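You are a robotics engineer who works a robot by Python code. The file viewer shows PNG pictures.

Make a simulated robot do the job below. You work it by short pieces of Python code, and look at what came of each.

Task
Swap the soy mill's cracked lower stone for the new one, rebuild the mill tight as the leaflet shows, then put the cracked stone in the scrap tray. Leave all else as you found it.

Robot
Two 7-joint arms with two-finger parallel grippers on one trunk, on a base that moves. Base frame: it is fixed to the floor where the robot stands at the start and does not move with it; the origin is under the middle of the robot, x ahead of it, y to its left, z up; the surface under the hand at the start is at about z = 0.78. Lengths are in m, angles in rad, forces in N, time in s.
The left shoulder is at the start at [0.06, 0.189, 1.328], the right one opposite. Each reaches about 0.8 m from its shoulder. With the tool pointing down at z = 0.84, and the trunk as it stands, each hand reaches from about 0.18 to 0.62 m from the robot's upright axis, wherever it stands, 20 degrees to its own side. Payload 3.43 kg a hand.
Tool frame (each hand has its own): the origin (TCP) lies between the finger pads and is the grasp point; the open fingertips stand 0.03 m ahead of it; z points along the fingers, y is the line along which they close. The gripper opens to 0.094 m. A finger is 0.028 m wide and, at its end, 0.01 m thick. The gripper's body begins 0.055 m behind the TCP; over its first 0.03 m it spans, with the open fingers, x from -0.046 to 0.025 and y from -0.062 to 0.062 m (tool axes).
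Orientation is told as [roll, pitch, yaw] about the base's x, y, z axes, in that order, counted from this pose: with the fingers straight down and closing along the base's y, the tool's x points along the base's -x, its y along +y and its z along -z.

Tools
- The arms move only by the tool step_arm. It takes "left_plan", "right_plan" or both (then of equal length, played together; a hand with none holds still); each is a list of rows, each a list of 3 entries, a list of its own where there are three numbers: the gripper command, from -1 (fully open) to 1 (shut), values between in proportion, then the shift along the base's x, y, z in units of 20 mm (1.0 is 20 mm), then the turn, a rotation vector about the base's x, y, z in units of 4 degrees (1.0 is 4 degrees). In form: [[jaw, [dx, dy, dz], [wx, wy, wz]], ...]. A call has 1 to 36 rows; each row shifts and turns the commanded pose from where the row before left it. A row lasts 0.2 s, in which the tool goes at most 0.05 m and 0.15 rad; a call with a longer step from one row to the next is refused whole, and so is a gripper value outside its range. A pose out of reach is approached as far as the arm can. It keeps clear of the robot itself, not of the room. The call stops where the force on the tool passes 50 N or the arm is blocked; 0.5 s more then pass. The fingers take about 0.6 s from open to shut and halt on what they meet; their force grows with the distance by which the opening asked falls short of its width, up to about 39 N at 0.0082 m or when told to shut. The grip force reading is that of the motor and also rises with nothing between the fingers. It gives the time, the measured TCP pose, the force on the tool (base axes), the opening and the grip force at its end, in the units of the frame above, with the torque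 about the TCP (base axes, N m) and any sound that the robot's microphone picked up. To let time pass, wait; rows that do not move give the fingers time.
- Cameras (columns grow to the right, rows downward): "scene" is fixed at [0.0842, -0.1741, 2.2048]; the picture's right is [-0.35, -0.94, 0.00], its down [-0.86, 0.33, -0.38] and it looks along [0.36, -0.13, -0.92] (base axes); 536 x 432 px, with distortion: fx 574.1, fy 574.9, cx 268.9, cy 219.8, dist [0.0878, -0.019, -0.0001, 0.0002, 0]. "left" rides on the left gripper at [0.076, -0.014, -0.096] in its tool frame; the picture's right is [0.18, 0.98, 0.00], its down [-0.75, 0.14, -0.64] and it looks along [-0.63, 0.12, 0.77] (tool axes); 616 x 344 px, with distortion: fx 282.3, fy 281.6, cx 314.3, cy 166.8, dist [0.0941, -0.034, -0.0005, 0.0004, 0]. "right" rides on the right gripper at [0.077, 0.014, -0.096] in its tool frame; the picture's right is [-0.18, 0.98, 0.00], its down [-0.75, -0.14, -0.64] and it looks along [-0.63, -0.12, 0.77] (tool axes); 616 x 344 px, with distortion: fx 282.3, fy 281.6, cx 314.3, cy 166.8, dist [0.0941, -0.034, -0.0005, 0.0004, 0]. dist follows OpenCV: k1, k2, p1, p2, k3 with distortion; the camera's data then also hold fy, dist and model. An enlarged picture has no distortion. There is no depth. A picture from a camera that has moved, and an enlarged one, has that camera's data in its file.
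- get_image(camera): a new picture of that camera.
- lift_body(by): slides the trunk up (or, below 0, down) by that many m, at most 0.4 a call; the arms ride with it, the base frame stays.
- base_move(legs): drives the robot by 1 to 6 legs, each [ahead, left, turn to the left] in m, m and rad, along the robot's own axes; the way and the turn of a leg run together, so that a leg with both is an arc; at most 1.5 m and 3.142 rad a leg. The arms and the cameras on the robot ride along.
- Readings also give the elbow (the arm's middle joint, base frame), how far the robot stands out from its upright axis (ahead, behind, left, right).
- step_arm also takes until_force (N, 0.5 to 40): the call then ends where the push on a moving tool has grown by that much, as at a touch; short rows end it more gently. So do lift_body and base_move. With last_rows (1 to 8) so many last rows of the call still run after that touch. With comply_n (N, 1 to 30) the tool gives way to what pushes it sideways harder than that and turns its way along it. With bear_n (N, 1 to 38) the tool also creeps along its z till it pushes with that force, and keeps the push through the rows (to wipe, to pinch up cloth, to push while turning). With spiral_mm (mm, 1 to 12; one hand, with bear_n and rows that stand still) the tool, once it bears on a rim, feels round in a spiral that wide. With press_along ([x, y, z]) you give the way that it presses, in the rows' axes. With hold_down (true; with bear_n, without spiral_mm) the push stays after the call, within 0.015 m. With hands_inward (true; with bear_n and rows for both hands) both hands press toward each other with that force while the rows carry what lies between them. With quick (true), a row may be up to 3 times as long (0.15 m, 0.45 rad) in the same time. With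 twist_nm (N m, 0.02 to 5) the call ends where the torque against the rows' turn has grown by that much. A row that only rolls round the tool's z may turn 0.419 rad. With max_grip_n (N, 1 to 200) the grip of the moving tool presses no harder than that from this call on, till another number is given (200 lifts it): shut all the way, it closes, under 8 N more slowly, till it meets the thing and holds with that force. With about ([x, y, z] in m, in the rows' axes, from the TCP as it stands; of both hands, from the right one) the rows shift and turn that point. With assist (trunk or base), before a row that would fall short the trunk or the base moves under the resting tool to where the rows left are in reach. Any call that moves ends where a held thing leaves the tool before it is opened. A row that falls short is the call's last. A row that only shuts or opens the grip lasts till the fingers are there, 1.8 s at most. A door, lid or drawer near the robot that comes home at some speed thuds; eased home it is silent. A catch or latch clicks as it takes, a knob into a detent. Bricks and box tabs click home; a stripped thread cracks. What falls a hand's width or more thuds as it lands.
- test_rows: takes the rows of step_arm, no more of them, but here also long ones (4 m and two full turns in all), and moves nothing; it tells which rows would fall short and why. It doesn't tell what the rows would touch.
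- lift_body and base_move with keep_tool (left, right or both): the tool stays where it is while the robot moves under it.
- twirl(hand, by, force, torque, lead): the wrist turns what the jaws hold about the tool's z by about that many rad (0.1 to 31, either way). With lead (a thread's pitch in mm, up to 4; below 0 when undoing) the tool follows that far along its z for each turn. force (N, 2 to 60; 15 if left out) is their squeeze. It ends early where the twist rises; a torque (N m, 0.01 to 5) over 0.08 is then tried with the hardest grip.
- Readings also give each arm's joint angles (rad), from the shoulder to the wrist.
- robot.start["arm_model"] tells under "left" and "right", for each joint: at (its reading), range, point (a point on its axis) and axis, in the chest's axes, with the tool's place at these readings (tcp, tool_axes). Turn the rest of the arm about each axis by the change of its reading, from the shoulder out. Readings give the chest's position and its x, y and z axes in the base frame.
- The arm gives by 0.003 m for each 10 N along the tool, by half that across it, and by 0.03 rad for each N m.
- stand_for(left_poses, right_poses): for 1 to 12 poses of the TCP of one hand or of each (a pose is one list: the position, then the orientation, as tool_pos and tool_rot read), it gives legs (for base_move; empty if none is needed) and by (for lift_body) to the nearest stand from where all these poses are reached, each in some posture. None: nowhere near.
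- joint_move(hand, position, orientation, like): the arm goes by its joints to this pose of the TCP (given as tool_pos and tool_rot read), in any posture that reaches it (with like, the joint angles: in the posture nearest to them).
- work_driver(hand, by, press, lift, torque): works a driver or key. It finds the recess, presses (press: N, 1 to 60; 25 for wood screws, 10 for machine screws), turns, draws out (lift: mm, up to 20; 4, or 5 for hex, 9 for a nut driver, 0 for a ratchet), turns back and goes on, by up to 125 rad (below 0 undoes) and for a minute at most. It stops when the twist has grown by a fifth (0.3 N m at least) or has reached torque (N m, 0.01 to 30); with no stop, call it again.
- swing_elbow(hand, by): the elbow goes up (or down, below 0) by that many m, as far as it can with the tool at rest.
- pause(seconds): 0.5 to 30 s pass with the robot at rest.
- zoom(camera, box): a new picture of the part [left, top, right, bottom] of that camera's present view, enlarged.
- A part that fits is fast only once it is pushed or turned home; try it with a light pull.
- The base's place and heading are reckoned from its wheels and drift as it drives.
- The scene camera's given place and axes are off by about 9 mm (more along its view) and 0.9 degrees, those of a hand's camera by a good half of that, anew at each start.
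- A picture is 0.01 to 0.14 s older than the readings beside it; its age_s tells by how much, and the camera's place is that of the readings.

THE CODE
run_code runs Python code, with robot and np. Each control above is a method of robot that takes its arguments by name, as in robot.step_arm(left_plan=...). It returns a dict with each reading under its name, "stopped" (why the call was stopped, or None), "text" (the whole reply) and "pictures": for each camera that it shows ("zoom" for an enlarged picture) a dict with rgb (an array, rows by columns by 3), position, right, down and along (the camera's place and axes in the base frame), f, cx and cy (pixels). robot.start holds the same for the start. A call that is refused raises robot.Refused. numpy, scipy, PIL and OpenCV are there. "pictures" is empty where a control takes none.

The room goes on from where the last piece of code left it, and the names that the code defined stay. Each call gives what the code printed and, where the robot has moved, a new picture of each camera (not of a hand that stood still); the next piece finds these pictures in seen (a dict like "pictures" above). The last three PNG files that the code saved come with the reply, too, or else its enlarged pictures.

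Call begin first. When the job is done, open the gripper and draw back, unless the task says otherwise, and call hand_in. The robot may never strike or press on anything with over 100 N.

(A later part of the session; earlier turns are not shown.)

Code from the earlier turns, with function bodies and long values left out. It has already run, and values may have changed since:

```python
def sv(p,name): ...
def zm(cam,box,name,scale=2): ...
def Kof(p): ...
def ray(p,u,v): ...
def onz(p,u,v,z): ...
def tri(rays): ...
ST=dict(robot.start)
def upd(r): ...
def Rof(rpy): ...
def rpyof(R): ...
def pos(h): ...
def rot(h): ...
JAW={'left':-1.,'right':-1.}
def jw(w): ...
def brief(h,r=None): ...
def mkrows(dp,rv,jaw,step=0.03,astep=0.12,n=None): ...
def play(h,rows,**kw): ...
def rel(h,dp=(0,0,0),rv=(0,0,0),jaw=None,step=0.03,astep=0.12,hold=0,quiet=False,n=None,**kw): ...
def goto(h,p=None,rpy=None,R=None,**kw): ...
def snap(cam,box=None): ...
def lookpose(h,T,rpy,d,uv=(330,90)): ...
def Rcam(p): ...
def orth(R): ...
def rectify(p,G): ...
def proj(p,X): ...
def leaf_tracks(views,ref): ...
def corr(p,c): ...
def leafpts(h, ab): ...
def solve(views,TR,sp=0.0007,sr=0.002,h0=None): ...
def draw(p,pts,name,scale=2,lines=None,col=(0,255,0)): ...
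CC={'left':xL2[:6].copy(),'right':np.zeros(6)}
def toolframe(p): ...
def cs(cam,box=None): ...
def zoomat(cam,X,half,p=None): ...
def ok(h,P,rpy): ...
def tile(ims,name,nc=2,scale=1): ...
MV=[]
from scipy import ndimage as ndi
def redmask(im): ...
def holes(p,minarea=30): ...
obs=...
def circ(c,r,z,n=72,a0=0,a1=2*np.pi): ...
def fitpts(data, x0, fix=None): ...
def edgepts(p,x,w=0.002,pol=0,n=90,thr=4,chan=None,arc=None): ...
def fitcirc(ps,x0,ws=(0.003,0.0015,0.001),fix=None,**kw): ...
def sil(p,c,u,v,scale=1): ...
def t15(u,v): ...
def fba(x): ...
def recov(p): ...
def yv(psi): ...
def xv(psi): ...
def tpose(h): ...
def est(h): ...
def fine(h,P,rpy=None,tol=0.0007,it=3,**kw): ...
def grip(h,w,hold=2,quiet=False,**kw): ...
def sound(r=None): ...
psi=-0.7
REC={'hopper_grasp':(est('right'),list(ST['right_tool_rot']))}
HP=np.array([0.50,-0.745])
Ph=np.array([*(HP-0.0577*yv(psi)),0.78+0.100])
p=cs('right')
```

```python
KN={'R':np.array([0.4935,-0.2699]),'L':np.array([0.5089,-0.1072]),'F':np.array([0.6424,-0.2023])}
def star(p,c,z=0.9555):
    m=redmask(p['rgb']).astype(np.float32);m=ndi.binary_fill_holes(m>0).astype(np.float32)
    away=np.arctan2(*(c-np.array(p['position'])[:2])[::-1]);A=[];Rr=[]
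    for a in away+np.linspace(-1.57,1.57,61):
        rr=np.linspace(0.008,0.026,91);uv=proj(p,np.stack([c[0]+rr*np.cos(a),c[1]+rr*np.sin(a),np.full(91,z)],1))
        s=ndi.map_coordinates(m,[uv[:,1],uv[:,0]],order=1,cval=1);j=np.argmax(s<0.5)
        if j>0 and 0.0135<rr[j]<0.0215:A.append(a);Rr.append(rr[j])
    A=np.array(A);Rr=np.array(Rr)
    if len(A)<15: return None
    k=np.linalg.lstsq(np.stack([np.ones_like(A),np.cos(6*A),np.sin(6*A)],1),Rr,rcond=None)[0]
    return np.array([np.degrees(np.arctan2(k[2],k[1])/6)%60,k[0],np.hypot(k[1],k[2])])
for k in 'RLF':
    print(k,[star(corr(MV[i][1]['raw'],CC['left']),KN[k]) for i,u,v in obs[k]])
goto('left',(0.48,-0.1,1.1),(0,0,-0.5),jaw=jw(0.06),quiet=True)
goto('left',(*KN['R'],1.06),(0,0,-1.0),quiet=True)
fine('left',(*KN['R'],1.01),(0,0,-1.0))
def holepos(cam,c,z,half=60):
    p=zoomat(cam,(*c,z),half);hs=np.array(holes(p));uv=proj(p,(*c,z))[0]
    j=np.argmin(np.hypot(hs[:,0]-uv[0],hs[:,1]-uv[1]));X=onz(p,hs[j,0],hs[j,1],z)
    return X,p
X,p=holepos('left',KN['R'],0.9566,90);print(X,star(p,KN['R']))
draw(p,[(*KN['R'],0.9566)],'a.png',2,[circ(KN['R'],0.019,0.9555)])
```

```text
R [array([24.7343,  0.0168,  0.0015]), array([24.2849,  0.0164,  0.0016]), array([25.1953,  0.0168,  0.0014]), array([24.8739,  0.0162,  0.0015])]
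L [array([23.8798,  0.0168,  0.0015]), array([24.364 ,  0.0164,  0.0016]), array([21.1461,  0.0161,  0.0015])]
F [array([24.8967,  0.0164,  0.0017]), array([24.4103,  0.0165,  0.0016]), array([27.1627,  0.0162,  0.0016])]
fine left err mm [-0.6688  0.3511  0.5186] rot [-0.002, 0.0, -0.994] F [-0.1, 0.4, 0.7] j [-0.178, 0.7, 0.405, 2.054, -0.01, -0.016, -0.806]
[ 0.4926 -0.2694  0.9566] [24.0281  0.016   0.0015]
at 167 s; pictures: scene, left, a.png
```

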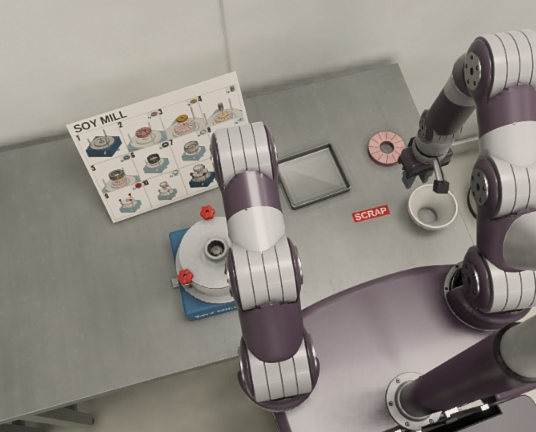

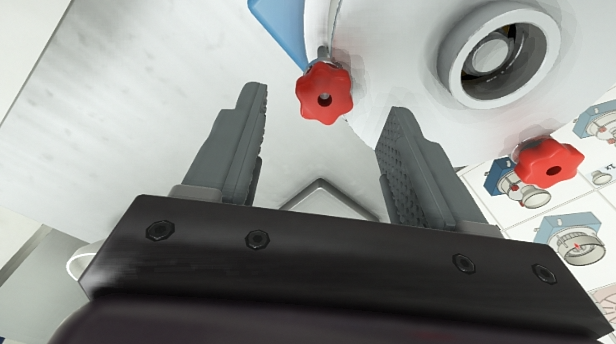

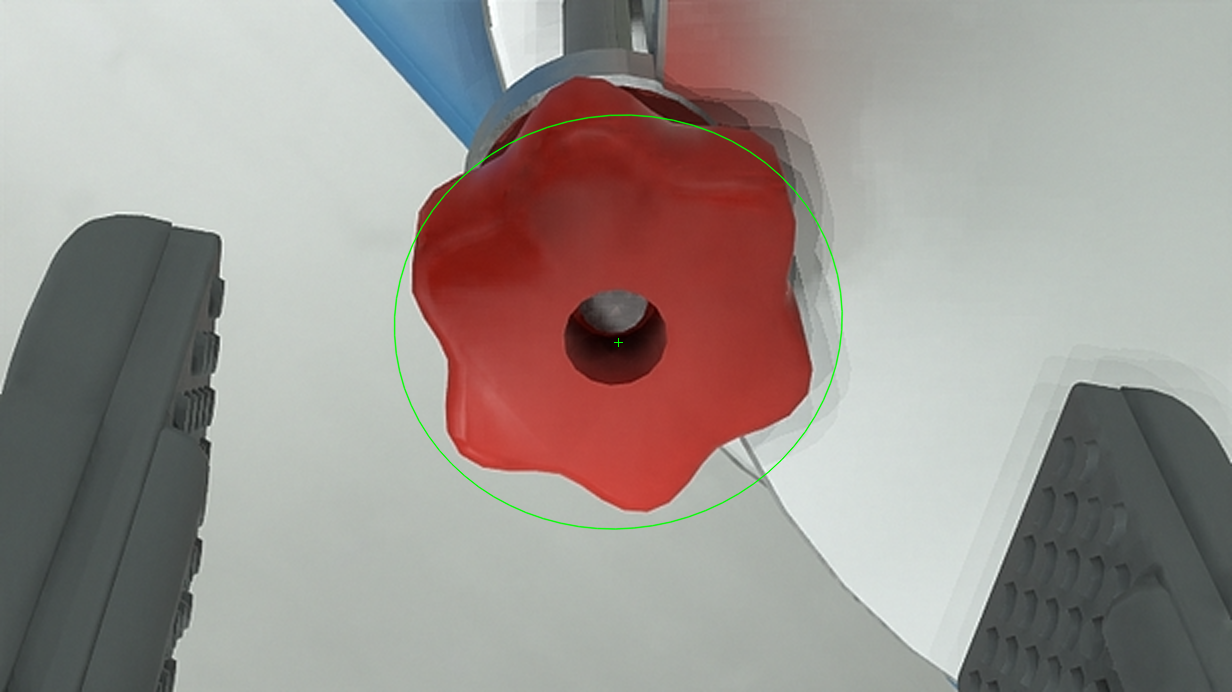

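```python
rel('left',(0,0,0.03),quiet=True)
r=upd(robot.lift_body(by=-0.10,keep_tool='both'));print(r['text'])
yaw0=np.radians(-95.5)
goto('left',(*KN['R'],1.01),(0,0,yaw0),quiet=True)
fine('left',(*KN['R'],1.005),(0,0,yaw0))
# observer
rpy=(0,-0.6,1.35);P=lookpose('right',(*KN['R'],0.945),rpy,0.30,(305,100));print(P,ok('right',P,rpy))
```

```text
time: 169.9
left_tool_pos: [0.4947, -0.2704, 1.0414]
left_tool_rot: [0.0, 0.001, -0.995]
left_force: [0.1, -0.3, 0.2]
left_moment: [-0.02, -0.03, 0.01]
left_grip_width: 0.0598
left_grip_force: 0.1
left_joint angles: [-0.176, 0.421, 0.173, 2.267, 0.0, 0.279, -0.819]
left_elbow: [0.3891, -0.2493, 1.4981]
right_tool_pos: [0.5201, -0.6625, 1.0572]
right_tool_rot: [-0.002, 0.008, 0.004]
right_force: [-0.4, 0.6, 0.1]
right_moment: [-0.02, 0.01, 0.03]
right_grip_width: 0.0285
right_grip_force: 0.0
right_joint angles: [0.209, 0.408, 0.19, 2.143, -0.014, 0.405, -0.199]
right_elbow: [0.3841, -0.6341, 1.4954]
trunk travel left (down, up): [-0.81, 0.18]
robot x, y, heading: [0.1508, -0.406, 0.006]
stands out: [0.421, 0.256, 0.264, 0.304]
chest position: [0.1495, -0.4083, 1.24]
chest axes: [[1.0, 0.0016, -0.0016], [-0.0016, 1.0, 0.0004], [0.0016, -0.0004, 1.0]]
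fine left err mm [-0.2184  0.5586 -0.1978] rot [-0.001, -0.003, -1.669] F [0.1, 0.3, 0.2] j [-0.178, 0.51, 0.241, 2.225, 0.009, 0.166, -1.501]
[ 0.444  -0.405   1.0553] True
at 173 s; pictures: scene, left
```

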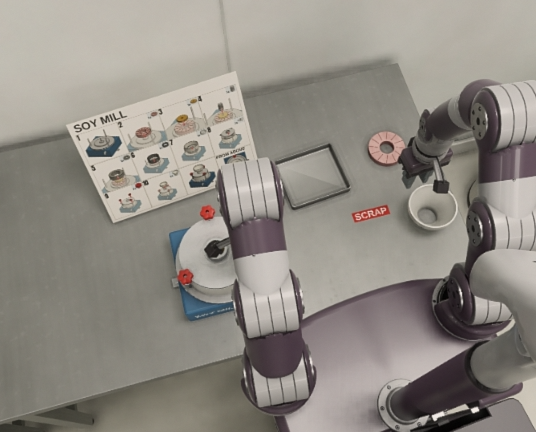

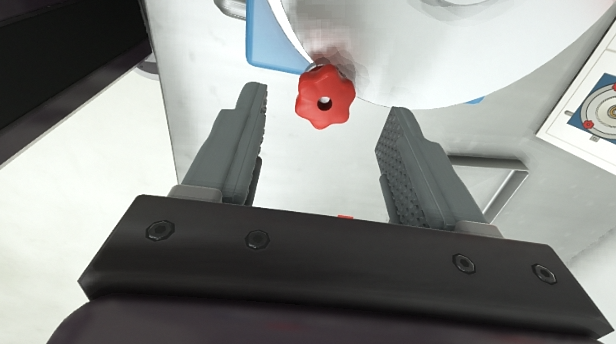

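```python
for rpy,d in [((0,-0.9,1.35),0.37),((0,-0.85,1.2),0.37),((0,-0.8,1.35),0.36)]:
    P=lookpose('right',(*KN['R'],0.945),rpy,d,(305,110));print(P)
    if ok('right',P,rpy):
        goto('right',P,rpy,jaw=-1);OBS=(P,rpy);break
def relpos(cam,X,p):
    # position of X as seen in picture p, relative to the tool of that same picture (noise cancels)
    return X-toolframe(p['raw'])[0]
X,p=holepos('left',KN['R'],0.9566,70);d=relpos('left',X,p);print('knob rel',d)
rel('left',(d[0],d[1],-0.02),step=0.01,quiet=True)
rel('left',(0,0,0.969-est('left')[2]),step=0.005,hold=1)
X,p=holepos('left',KN['R'],0.9566,70);d=relpos('left',X,p);print('knob rel',d)
z=zoomat('right',(*KN['R'],0.945),60)
tile([p,z],'a.png',2,1.4)
```

```text
[ 0.4131 -0.4968  1.0111]
right t=176.0 pos [ 0.4112 -0.4973  1.0103] rot [ 0.005 -0.91   1.349] F [-0.1, -0.4, 1.0] M [0.03, 0.01, -0.01] w 0.0936 gf 0.1 stop: None
knob rel [ 0.0003  0.0003 -0.0485]
left t=178.2 pos [ 0.4948 -0.2703  0.9701] rot [ 0.001 -0.003 -1.669] F [0.1, 0.5, -0.2] M [0.02, -0.02, 0.01] w 0.0598 gf 0.1 stop: None
knob rel [-0.0013  0.0009 -0.0114]
at 178 s; pictures: scene, right, left, a.png
```

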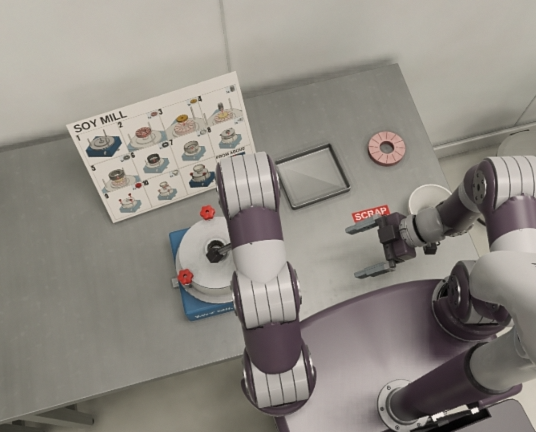

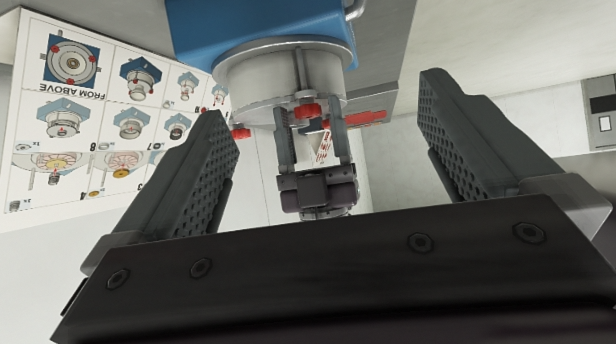

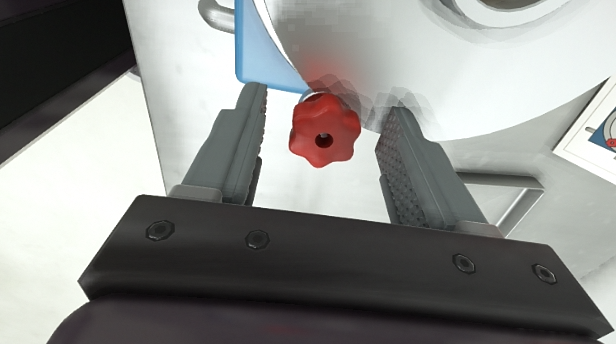

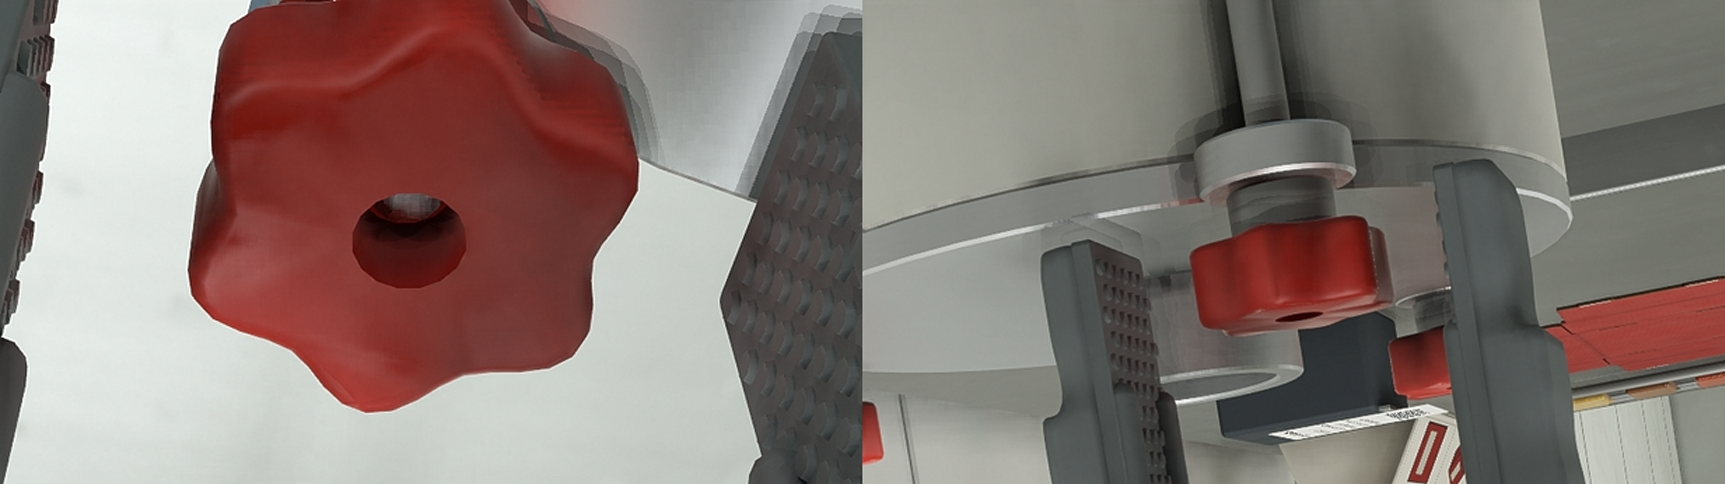

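```python
rel('left',(-0.001,0.0004,0),hold=1,quiet=True)
grip('left',0.04,hold=1,quiet=True)
grip('left',None,hold=4)
TIGHT={}
TIGHT['R']=(cs('left',[250,90,400,174]),zoomat('right',(*KN['R'],0.945),50))
for i in range(8):
    r=rel('left',rv=(0,0,np.radians(1.5 if i<4 else 4)),hold=3,quiet=True)
    print(i,np.degrees(ST['left_tool_rot'][2]),ST['left_force'],ST['left_moment'],ST['left_grip_width'],sound()[1:])
    if abs(ST['left_moment'][2])>1.5: break
p=cs('left',[250,90,400,174]);print(star(p,KN['R']))
tile([TIGHT['R'][0],p,TIGHT['R'][1],zoomat('right',(*KN['R'],0.945),50)],'a.png',2)
```

```text
left t=180.9 pos [ 0.4941 -0.2695  0.969 ] rot [-0.001 -0.002 -1.659] F [1.0, 1.4, -0.3] M [0.02, -0.03, -0.04] w 0.0294 gf 38.9 stop: None
0 -93.90778262194193 [0.4, 0.0, 0.2] [-0.02, -0.03, -0.15] 0.0294 []
1 -92.53268391362795 [-0.5, -0.4, 0.1] [0.02, -0.07, -0.09] 0.0294 []
2 -90.87110630774856 [-1.1, 0.0, 1.2] [0.0, 0.04, -0.04] 0.0294 []
3 -89.66789493797383 [0.4, -0.7, 3.0] [-0.05, -0.03, -0.06] 0.0294 []
4 -85.65719037205808 [0.3, -0.3, 2.5] [-0.03, -0.03, -0.04] 0.0294 []
5 -81.41730268808999 [0.1, 0.0, 3.3] [0.04, 0.0, -0.05] 0.0294 []
6 -77.23471078363498 [0.1, -1.7, 2.9] [-0.02, -0.05, -0.08] 0.0294 []
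7 -73.28130199723229 [-0.1, -0.2, 2.3] [0.02, -0.06, -0.03] 0.0294 []
[46.3025  0.0166  0.0017]
at 188 s; pictures: scene, left, a.png
```

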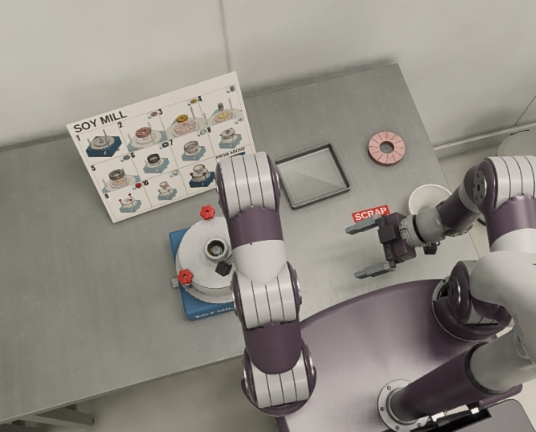

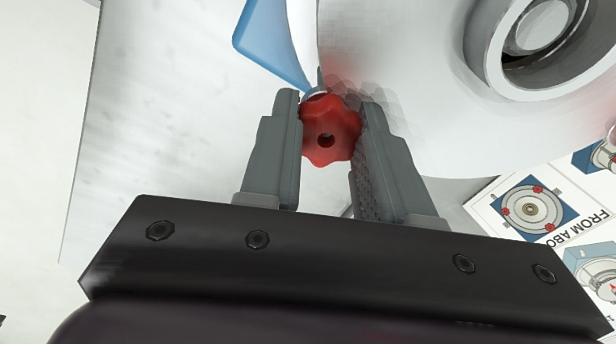

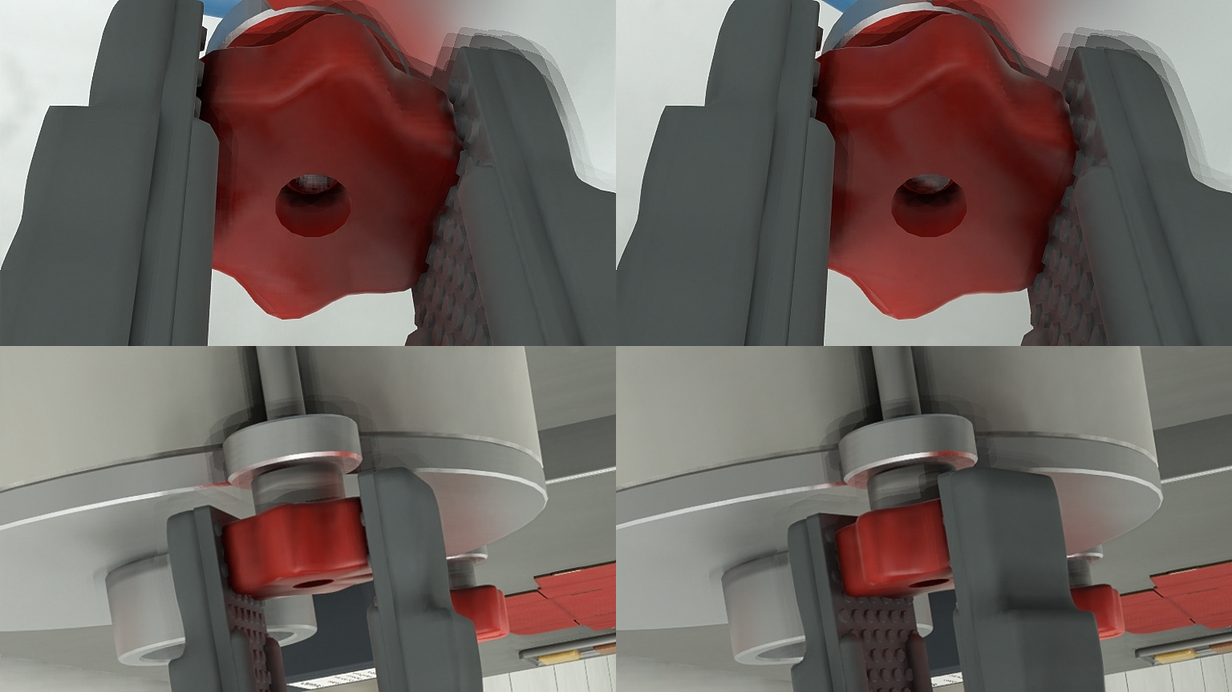

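```python
zc=0
for i in range(4):
    dz=0.002*55/360+np.clip(ST['left_force'][2]*0.00015,-0.001,0.001)
    r=rel('left',(0,0,dz),rv=(0,0,np.radians(55)),hold=3,quiet=True,astep=0.12);zc+=dz
    print(i,round(np.degrees(ST['left_tool_rot'][2]),1),'zc',round(zc*1000,2),pos('left'),ST['left_force'],ST['left_moment'],ST['left_grip_width'],sound()[1:])
    if r['stopped']: break
p=cs('left',[250,90,400,174])
tile([TIGHT['R'][0],p,TIGHT['R'][1],zoomat('right',(*KN['R'],0.945),50)],'a.png',2)
```

```text
0 -18.1 zc 0.65 [ 0.4935 -0.2695  0.97  ] [-2.3, 1.3, -0.2] [-0.01, -0.03, 0.0] 0.0294 []
1 36.8 zc 0.93 [ 0.4935 -0.2709  0.9708] [-1.8, -2.6, 0.3] [-0.04, -0.01, -0.01] 0.0294 []
2 92.0 zc 1.28 [ 0.494  -0.2712  0.971 ] [-0.6, -5.0, 0.3] [-0.02, -0.01, -0.04] 0.0294 []
3 146.8 zc 1.63 [ 0.495  -0.2709  0.9699] [2.3, -0.6, -0.4] [0.0, 0.03, -0.02] 0.0294 []
at 197 s; pictures: scene, left, a.png
```

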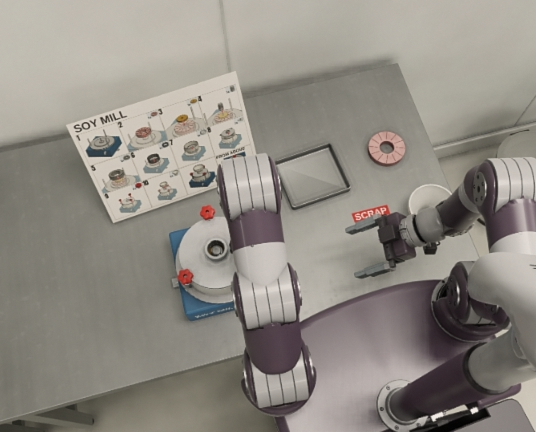

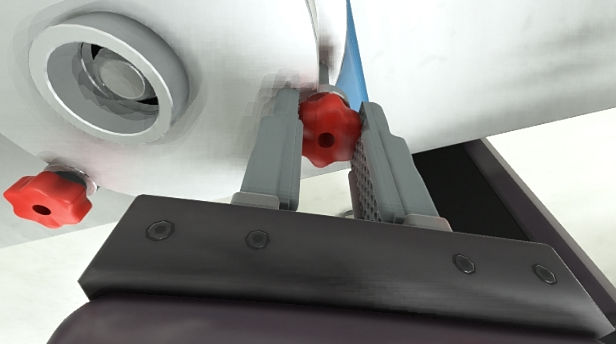

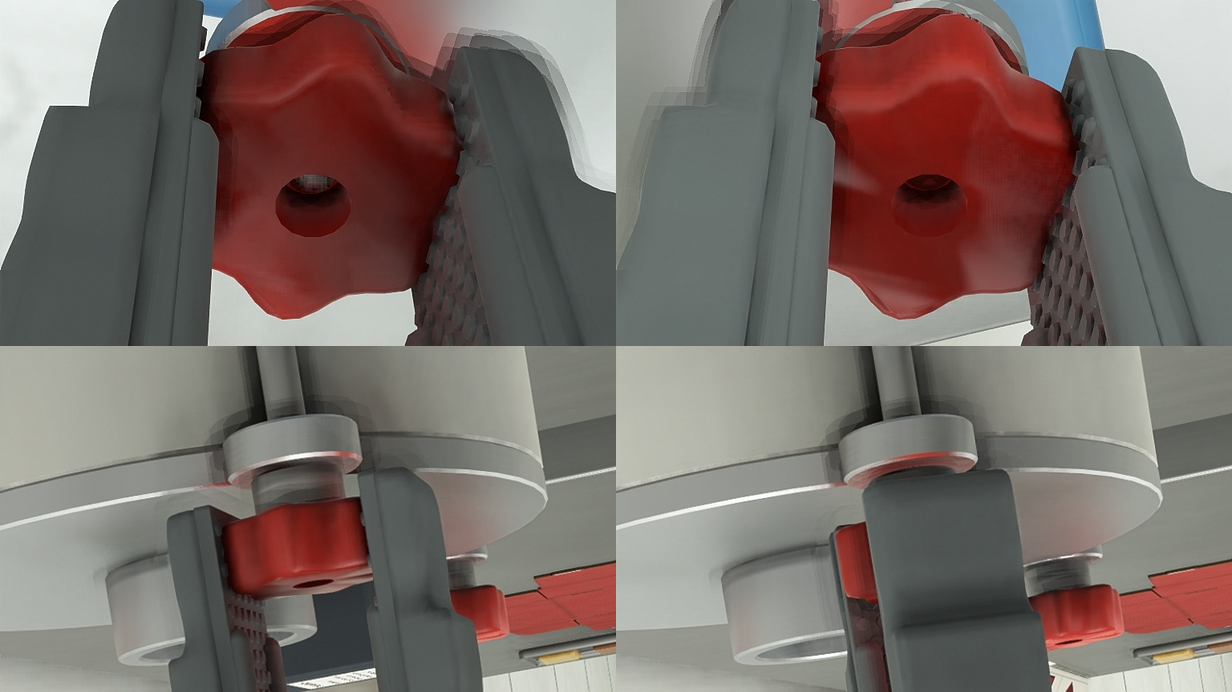

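```python
def yaw(h): return ST[h+'_tool_rot'][2]
def meanF(h,n=4):
    r=play(h,[[JAW[h],[0,0,0],[0,0,0]]]*n);return np.array(ST[h+'_force']),np.array(ST[h+'_moment'])
def pulltest(h,d=0.0015):
    rel(h,(0,0,d),n=2,hold=4,quiet=True);f=ST[h+'_force'][2]
    if f>-1.8:
        rel(h,(0,0,d),n=2,hold=4,quiet=True);f2=ST[h+'_force'][2]
        if f2>-1.8: return True,(f,f2)
        rel(h,(0,0,-2*d),n=2,quiet=True);return False,(f,f2)
    rel(h,(0,0,-d),n=2,quiet=True);return False,(f,)
def spin(h,deg,dz=0,hold=0,astep=0.3,**kw):
    if dz==0: return rel(h,rv=(0,0,np.radians(deg)),astep=astep,hold=hold,quiet=True,**kw)
    return rel(h,(0,0,dz),rv=(0,0,np.radians(deg)),astep=0.14,hold=hold,quiet=True,**kw)
def knobtop(k):
    z=cs('right',OBOX);m=redmask(z['rgb']);l,n=ndi.label(m);uv=proj(z,(*KN[k],0.955))[0]
    i=max(range(1,n+1),key=lambda i:(l==i).sum());ys,xs=np.nonzero(l==i)
    return round(sil(z,KN[k],xs.mean(),ys.mean())[1],4),z
u,v=proj(cs('right'),(*KN['R'],0.95))[0];OBOX=[u-50,v-28,u+50,v+28]
TURN={'R':242.3}
print(pulltest('left'))
ims=[]
for s_ in range(2):
    grip('left',0.048,hold=1,quiet=True)
    spin('left',-300-(2.3 if s_==0 else 0),hold=1)
    zt,z=knobtop('R');ims.append(z);print('turned',TURN['R'],'z',zt,'yaw',np.degrees(yaw('left')),pos('left'))
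    grip('left',None,hold=3,quiet=True)
    r=spin('left',300,0.002*300/360,hold=3);TURN['R']+=300
    print(pos('left'),ST['left_force'],ST['left_moment'],ST['left_grip_width'],sound()[1:])
    free,f=pulltest('left');print('free',free,f)
    if free or r['stopped']: break
tile(ims,'a.png',2)
```

```text
(False, (-2.9,))
turned 242.3 z 0.9515 yaw -155.38615403947927 [ 0.4938 -0.2693  0.9707]
[ 0.4946 -0.2698  0.9716] [0.4, -3.9, 2.4] [-0.04, -0.01, -0.02] 0.0295 []
free False (-1.1, -7.4)
turned 542.3 z 0.971 yaw -155.72992871655777 [ 0.4945 -0.2696  0.9714]
[ 0.4949 -0.2707  0.9719] [-0.8, -3.5, 2.6] [-0.03, -0.05, -0.04] 0.0294 []
free False (0.1, -8.2)
at 236 s; pictures: scene, a.png
```

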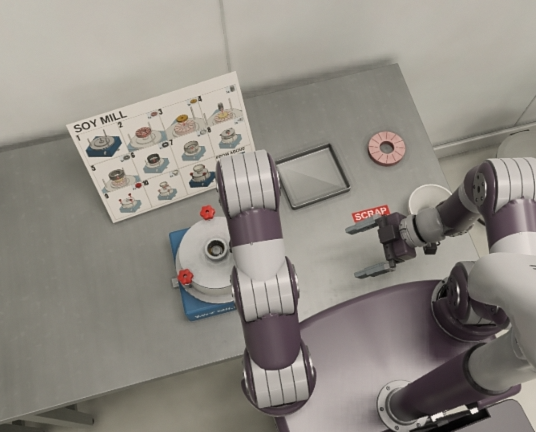

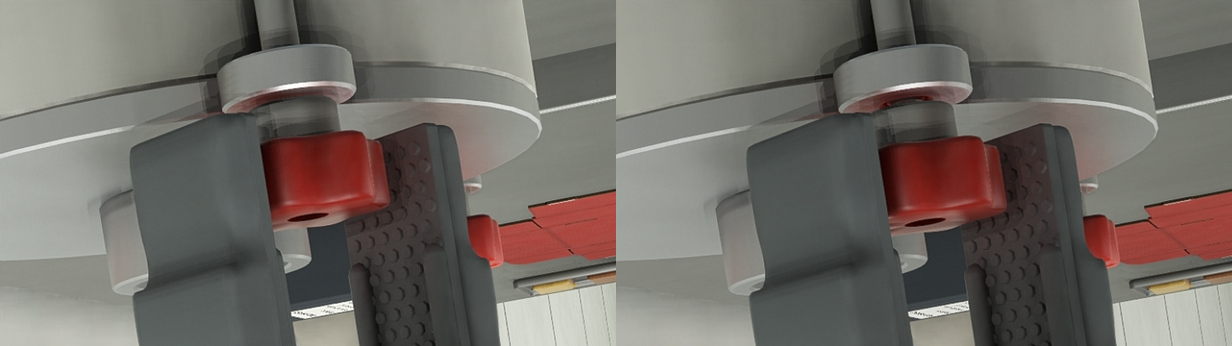

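```python
PITCH=0.00125
def obsbox(X,hw=45):
    u,v=proj(cs('right'),X)[0];return [u-hw,v-hw*0.56,u+hw,v+hw*0.56]
def pull2(h):
    rel(h,(0,0,0.002),n=2,hold=3,quiet=True);f=[ST[h+'_force'][2]]
    if f[-1]<-2.5: return False,f,0.002
    rel(h,(0,0,0.0015),n=2,hold=3,quiet=True);f.append(ST[h+'_force'][2])
    if f[-1]<-2.5: return False,f,0.0035
    rel(h,(0,0,0.0015),n=2,hold=3,quiet=True);f.append(ST[h+'_force'][2])
    return f[-1]>-2.0,f,0.005
def undo_stroke(k,y0=-155.5,span=300,h='left',ims=None,z0=0.969,wopen=0.048,c=None):
    c=KN[k] if c is None else c
    grip(h,wopen,hold=1,quiet=True)
    zt=z0+TURN[k]/360*PITCH
    e=np.array([*c,zt])-est(h)
    back=(y0-np.degrees(yaw(h)));back=back-360 if back>0 else back
    rel(h,e*[0.5,0.5,1],quiet=True)
    spin(h,back,hold=1)
    e=np.array([*c,zt])-est(h)
    if np.abs(e).max()>0.0008: rel(h,e*0.8,hold=1,quiet=True)
    if ims is not None: ims.append(cs('right',OBOX))
    grip(h,None,hold=3,quiet=True)
    r=spin(h,span,PITCH*span/360+0.0005,hold=2);TURN[k]+=span
    msg=(round(TURN[k]/360,2),pos(h),ST[h+'_force'],ST[h+'_moment'][2],ST[h+'_grip_width'],sound()[1:])
    if r['stopped']: print(msg);return 'stop'
    free,f,d=pull2(h);print(*msg,'pull',f,free)
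    if not free: rel(h,(0,0,-d*0.5),quiet=True)
    return 'free' if free else None
ims=[]
for s_ in range(4):
    o=undo_stroke('R',ims=ims)
    if o: break
ims.append(cs('right',OBOX))
tile(ims,'a.png',3)
```

```text
3.17 [ 0.4937 -0.2699  0.9717] [2.6, -1.3, 1.1] -0.02 0.0293 [] pull [-0.8, -0.6, -0.7] True
at 254 s; pictures: scene, left, a.png
```

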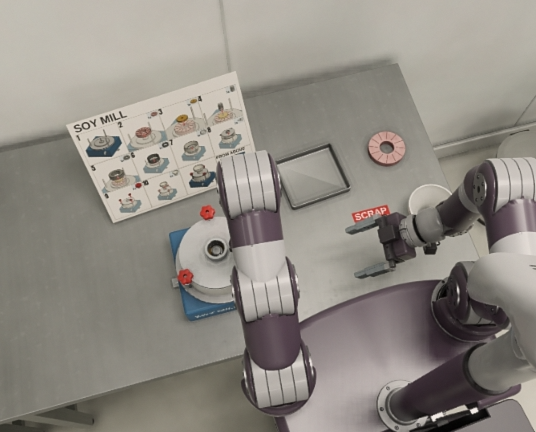

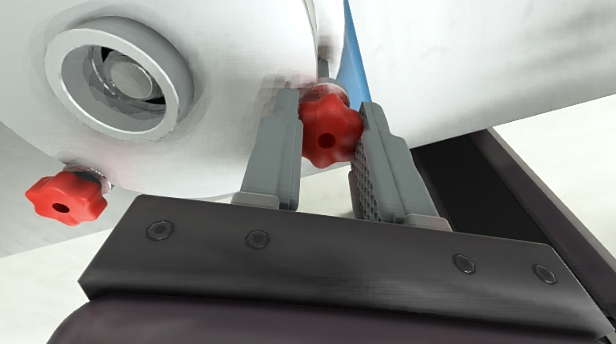

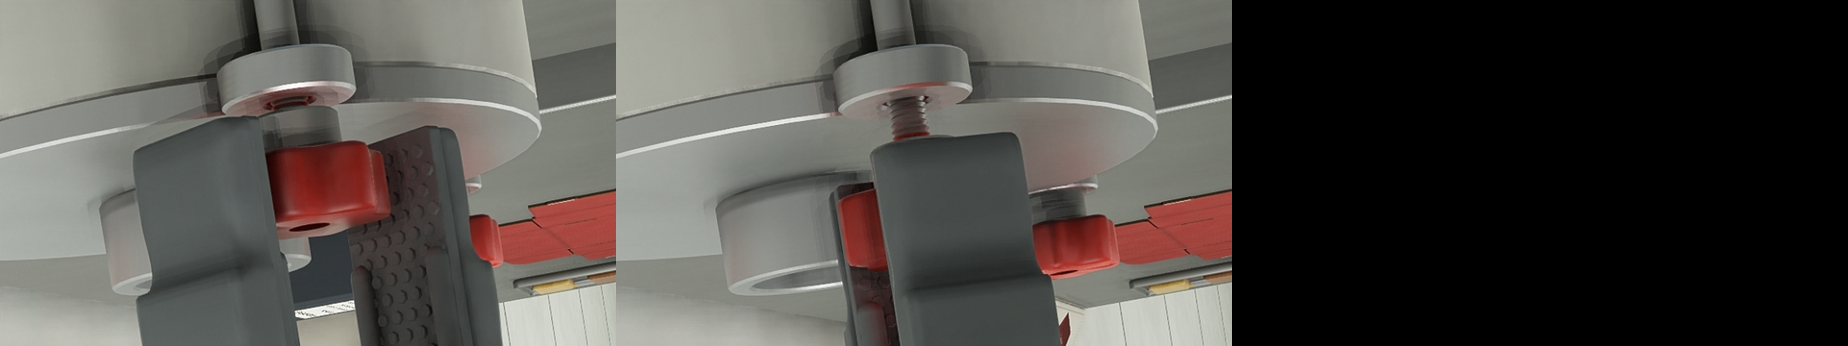

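```python
rel('left',(0,0,0.022),step=0.004,until_force=5)
zs=cs('right',OBOX)
rel('left',(0,0,0.03),step=0.015,quiet=True)
spin('left',-np.degrees(yaw('left')),astep=0.2,hold=1)
zs2=zoomat('right',(*KN['R'],0.98),70)
INH={'R':cs('left',[250,90,400,174])}
KP={'R':np.array([0.53,0.012]),'L':np.array([0.47,0.008]),'F':np.array([0.41,0.004])}
def travel(h,P,rpy,step=0.025,**kw):
    assert ok(h,P,rpy),'not reachable'
    r=goto(h,P,rpy,step=step,quiet=True,**kw);assert not r['stopped'];return r
def setdown(h,P,rpy,f=2.0,above=0.005,name=None):
    P=np.array(P,float)
    travel(h,P+[0,0,0.025],rpy,step=0.02)
    fine(h,P+[0,0,above],rpy,it=2,tol=0.001)
    r=rel(h,(0,0,-above-0.006),step=0.001,until_force=f,quiet=True)
    return r
travel('left',(*KP['R'],1.03),(0,0,0))
r=setdown('left',(*KP['R'],0.817),(0,0,0))
print(meanF('left'))
tile([zs,zs2,INH['R'],cs('left',[250,90,400,174])],'a.png',2)
```

```text
left t=255.5 pos [ 0.4918 -0.2692  1.0004] rot [-0.001  0.     2.519] F [0.1, -0.7, 0.8] M [0.01, 0.02, 0.01] w 0.0293 gf 38.0 stop: None
fine left err mm [-0.0001  0.0037 -0.155 ] rot [0.0, -0.003, 0.001] F [0.0, -0.6, -0.3] j [0.618, 1.257, 0.061, 1.644, 0.009, 0.176, -0.628]
left t=269.2 pos [0.5314 0.0105 0.8134] rot [ 0.    -0.003  0.001] F [0.5, -0.3, 0.1] M [-0.01, -0.06, -0.02] w 0.0293 gf 38.5 stop: stopped in row 11 (left hand): the force on the tool changed by as much as was asked; the commanded pose now lies on the row's line, as far along as the tool got
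(array([0.2, 0. , 1. ]), array([0.01, 0.01, 0.03]))
at 270 s; pictures: scene, left, a.png
```

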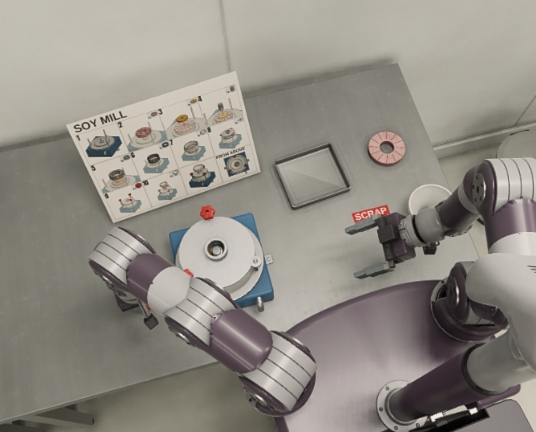

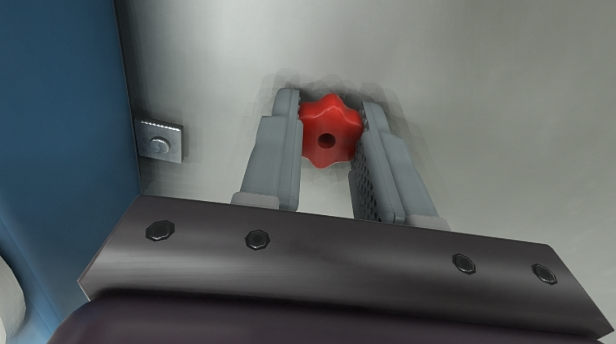

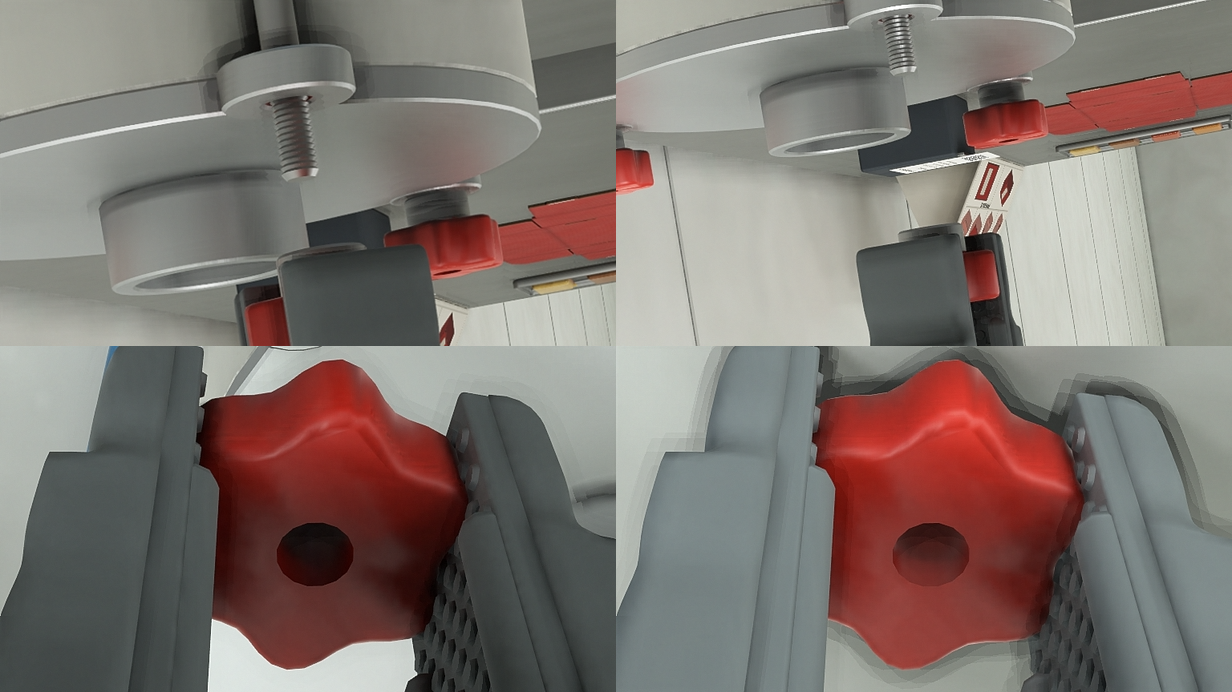

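```python
REC['kR_place']=(est('left'),list(ST['left_tool_rot']))
def release(h,w0,w1):
    rows=[[jw(w),[0,0,0],[0,0,0]] for w in (w0-0.004,w0,w0+0.004,w0+0.008,w1,w1)]
    return play(h,rows)
release('left',0.0294,0.05)
rel('left',(0,0,0.03),step=0.008,hold=1)
X,p=holepos('left',KP['R'],0.8045,70);print(X,star(p,X[:2],0.8035));KP['R']=X[:2]
sv(p,'a.png')
```

```text
left t=273.4 pos [0.5323 0.011  0.8432] rot [-0.003  0.001 -0.001] F [0.3, -0.4, -0.1] M [-0.03, 0.02, -0.02] w 0.05 gf 0.1 stop: None
[0.5293 0.0122 0.8045] [0.2219 0.0161 0.0016]
at 273 s; pictures: scene, left, a.png
```

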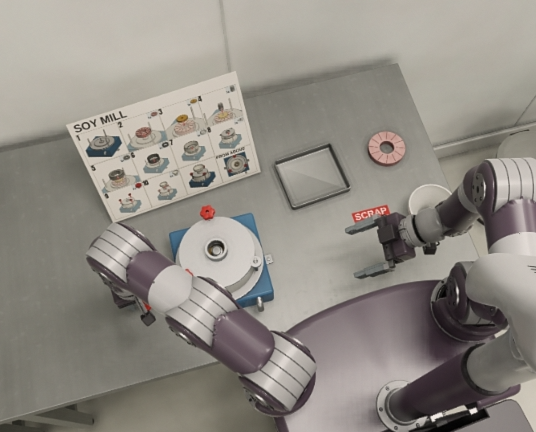

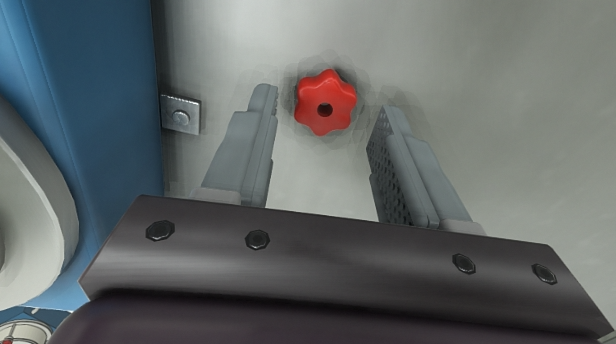

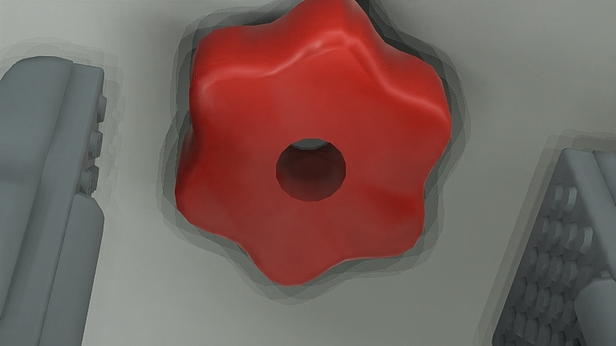

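```python
def undo_knob(k,y0,span):
    global OBOX
    rel('left',(0,0,1.03-pos('left')[2]),step=0.03,quiet=True)
    travel('left',(*KN[k],1.03),(0,0,np.radians(y0)))
    fine('left',(*KN[k],1.0),(0,0,np.radians(y0)))
    X,p=holepos('left',KN[k],0.9566,70);print('hole',X,star(p,KN[k]))
    rel('left',(0,0,-0.029),step=0.008,until_force=4,quiet=True)
    fine('left',(*KN[k],0.971),it=2)
    OBOX=obsbox((*KN[k],0.95),35)
    ims=[cs('right',OBOX)];TIGHT[k]=(p,ims[0])
    grip('left',None,hold=4)
    r=spin('left',8,astep=0.03,hold=2);print('start',ST['left_moment'])
    r=spin('left',span-8,PITCH*span/360+0.0005,hold=2);TURN[k]=span
    print(pos('left'),ST['left_force'],ST['left_moment'],sound()[1:])
    o=None
    for s_ in range(6):
        o=undo_stroke(k,y0,span,ims=ims,z0=0.971)
        if o: break
    ims.append(cs('right',OBOX));tile(ims,'a.png',3)
    return o
o=undo_knob('L',-95.5,240);print(o)
```

```text
fine left err mm [0.2911 0.6846 0.1124] rot [0.0, -0.003, -1.668] F [0.0, 0.2, 0.0] j [0.353, 0.588, 0.147, 2.154, 0.005, 0.253, -2.028]
hole [ 0.5085 -0.1072  0.9566] [23.9299  0.0164  0.0018]
fine left err mm [-0.3136 -0.3347 -0.1987] rot [0.0, -0.003, -1.668] F [-0.1, -0.8, -0.5] j [0.353, 0.661, 0.185, 2.117, 0.005, 0.176, -2.03]
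left t=282.5 pos [ 0.5106 -0.1069  0.9716] rot [ 0.002 -0.002 -1.668] F [2.2, 1.0, -0.3] M [0.0, -0.02, -0.01] w 0.0292 gf 38.8 stop: None
start [0.0, -0.02, -0.06]
[ 0.5113 -0.1076  0.9741] [3.4, -0.4, 2.5] [-0.03, 0.01, -0.01] []
1.33 [ 0.5101 -0.107   0.9727] [4.5, 0.3, 2.6] -0.06 0.0294 [] pull [-4.0] False
2.0 [ 0.5093 -0.1083  0.9735] [3.4, 0.0, 2.6] -0.02 0.0293 [] pull [-0.7, -7.2] False
2.67 [ 0.5102 -0.1075  0.975 ] [-0.4, 3.3, 2.1] 0.0 0.0296 [] pull [-0.2, -5.9] False
3.33 [ 0.5102 -0.1081  0.976 ] [0.9, 3.3, 2.6] 0.01 0.0293 [] pull [-0.8, 0.1, -2.4] False
4.0 [ 0.5106 -0.1075  0.976 ] [0.6, 0.6, -0.1] 0.02 0.0294 [] pull [0.3, -1.5, 0.2] True
free
at 369 s; pictures: scene, left, a.png
```

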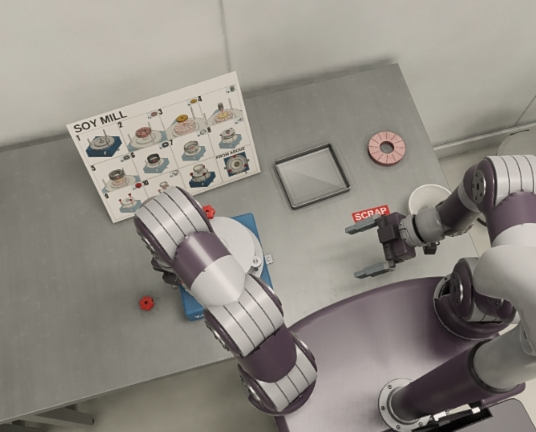

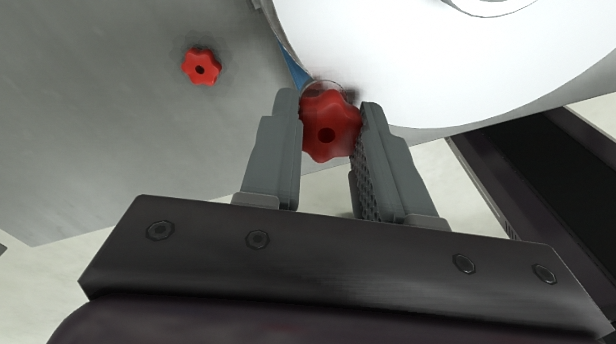

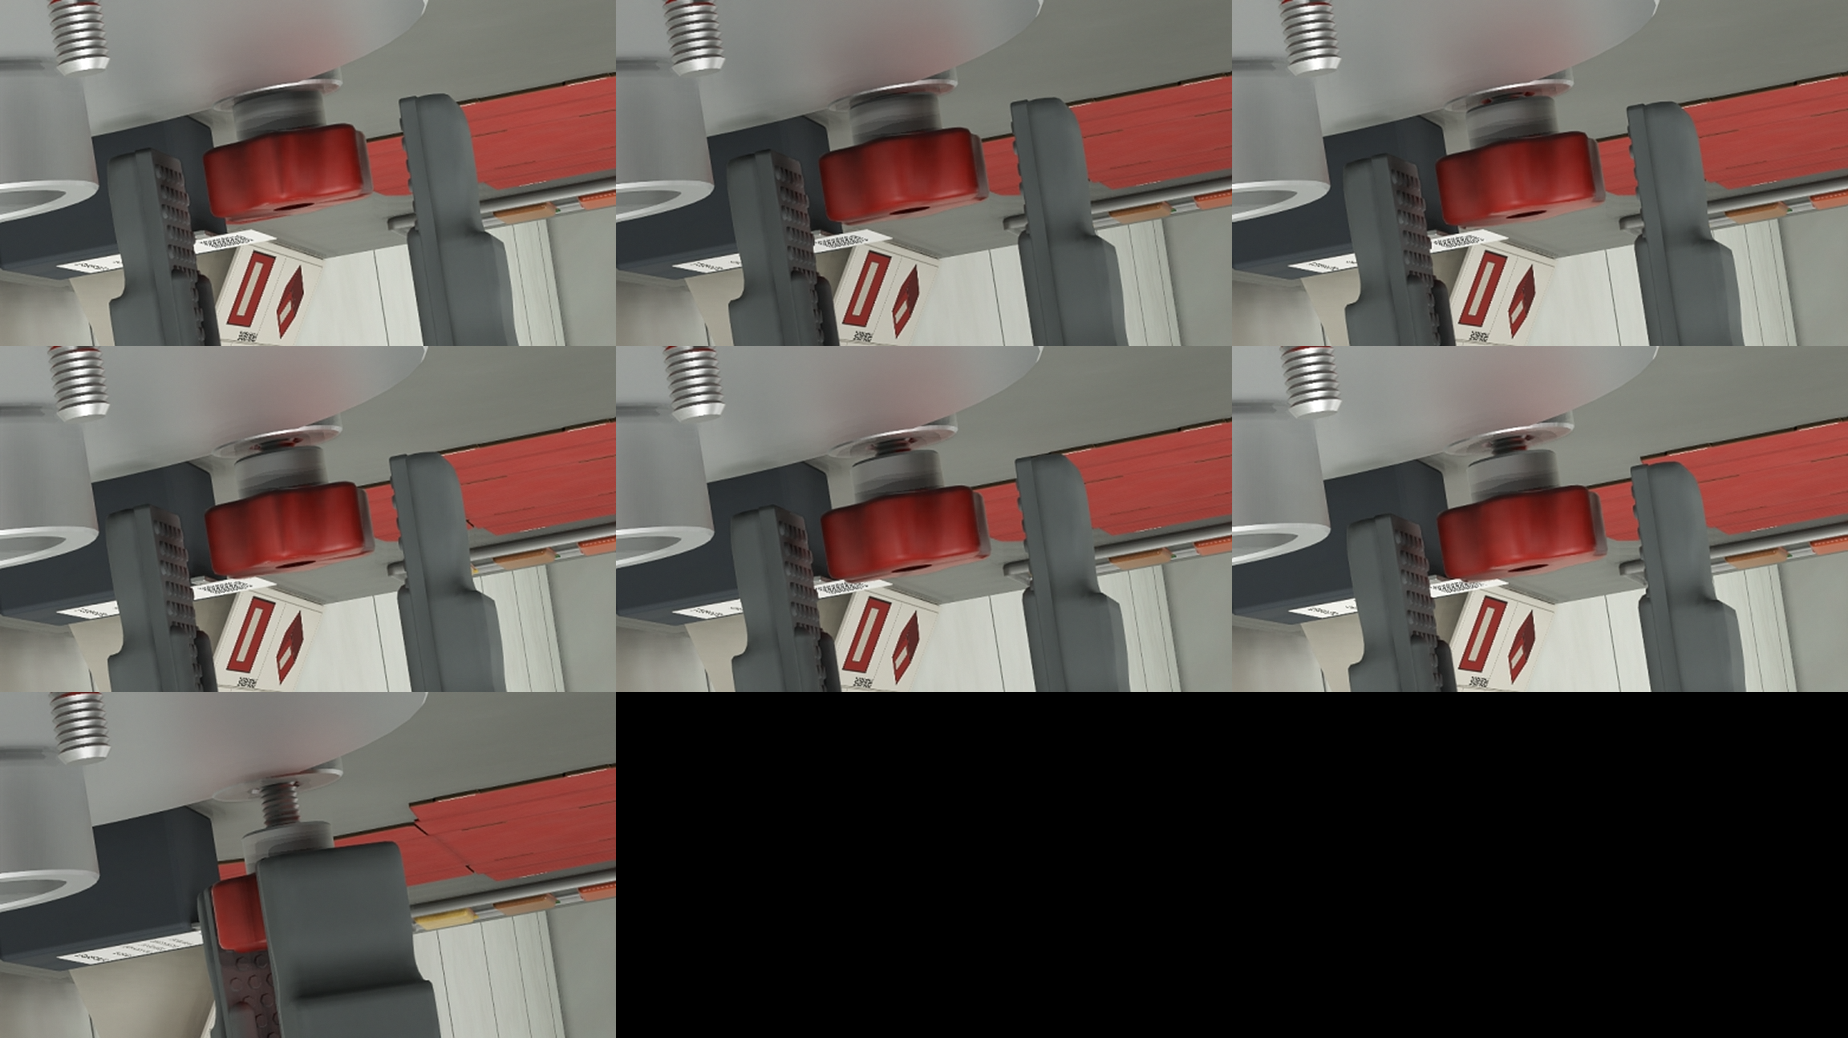

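```python
def stow_knob(k):
    r=rel('left',(0,0,0.022),step=0.004,until_force=6,quiet=True);assert not r['stopped']
    rel('left',(0,0,1.03-pos('left')[2]),step=0.015,quiet=True)
    spin('left',-np.degrees(yaw('left')),astep=0.2,hold=1)
    INH[k]=cs('left',[250,90,400,174])
    travel('left',(*KP[k],1.03),(0,0,0))
    r=setdown('left',(*KP[k],0.818),(0,0,0),above=0.006)
    assert r['stopped']
    REC['k%s_place'%k]=(est('left'),list(ST['left_tool_rot']))
    release('left',0.0294,0.05)
    rel('left',(0,0,0.03),step=0.008,hold=1,quiet=True)
    X,p=holepos('left',KP[k],0.8045,70);print(X,star(p,X[:2],0.8035));KP[k]=X[:2]
    return p
p=stow_knob('L')
o=undo_knob('F',-155.5,300);print(o)
tile([INH['L'],p],'b.png')
```

```text
fine left err mm [0.0248 0.0124 0.6113] rot [0.001, 0.0, 0.0] F [-0.6, -0.5, -1.1] j [0.709, 0.927, 0.674, 1.442, -0.012, 0.098, -0.696]
left t=382.1 pos [0.4705 0.0075 0.8183] rot [0.001 0.    0.   ] F [-0.6, 0.6, 1.2] M [0.02, 0.03, 0.01] w 0.0294 gf 38.6 stop: stopped in row 9 (left hand): the force on the tool changed by as much as was asked; the commanded pose now lies on the row's line, as far along as the tool got
[0.4673 0.0093 0.8045] [59.3958  0.0162  0.0016]
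fine left err mm [ 0.1694 -0.4246  0.4717] rot [0.0, 0.003, -2.715] F [0.5, 0.2, 1.0] j [0.033, 0.649, 0.44, 1.45, 0.0, 0.599, -2.751]
hole [ 0.6418 -0.2022  0.9566] [23.8946  0.0167  0.0017]
fine left err mm [ 0.6569  0.1174 -0.7895] rot [0.0, 0.001, -2.715] F [-1.2, -0.4, -0.2] j [0.037, 0.716, 0.457, 1.415, 0.0, 0.552, -2.754]
left t=398.3 pos [ 0.6427 -0.2016  0.9716] rot [ 0.    -0.001 -2.715] F [-0.6, -1.6, 0.4] M [0.01, -0.02, -0.03] w 0.0296 gf 39.3 stop: None
start [-0.04, -0.02, -0.09]
[ 0.6428 -0.2017  0.9722] [-2.8, -3.2, 2.6] [-0.03, 0.03, -0.03] []
1.67 [ 0.6427 -0.2026  0.9733] [3.5, 1.1, 4.9] -0.04 0.0293 [] pull [-0.4, -5.5] False
2.5 [ 0.6426 -0.2018  0.9733] [0.1, 3.6, 2.0] -0.03 0.0294 [] pull [-3.1] False
3.33 [ 0.6426 -0.2022  0.9747] [-0.1, 0.8, 1.9] -0.01 0.0296 [] pull [-0.2, -0.9, -0.5] True
free
at 464 s; pictures: scene, left, a.png, b.png
```

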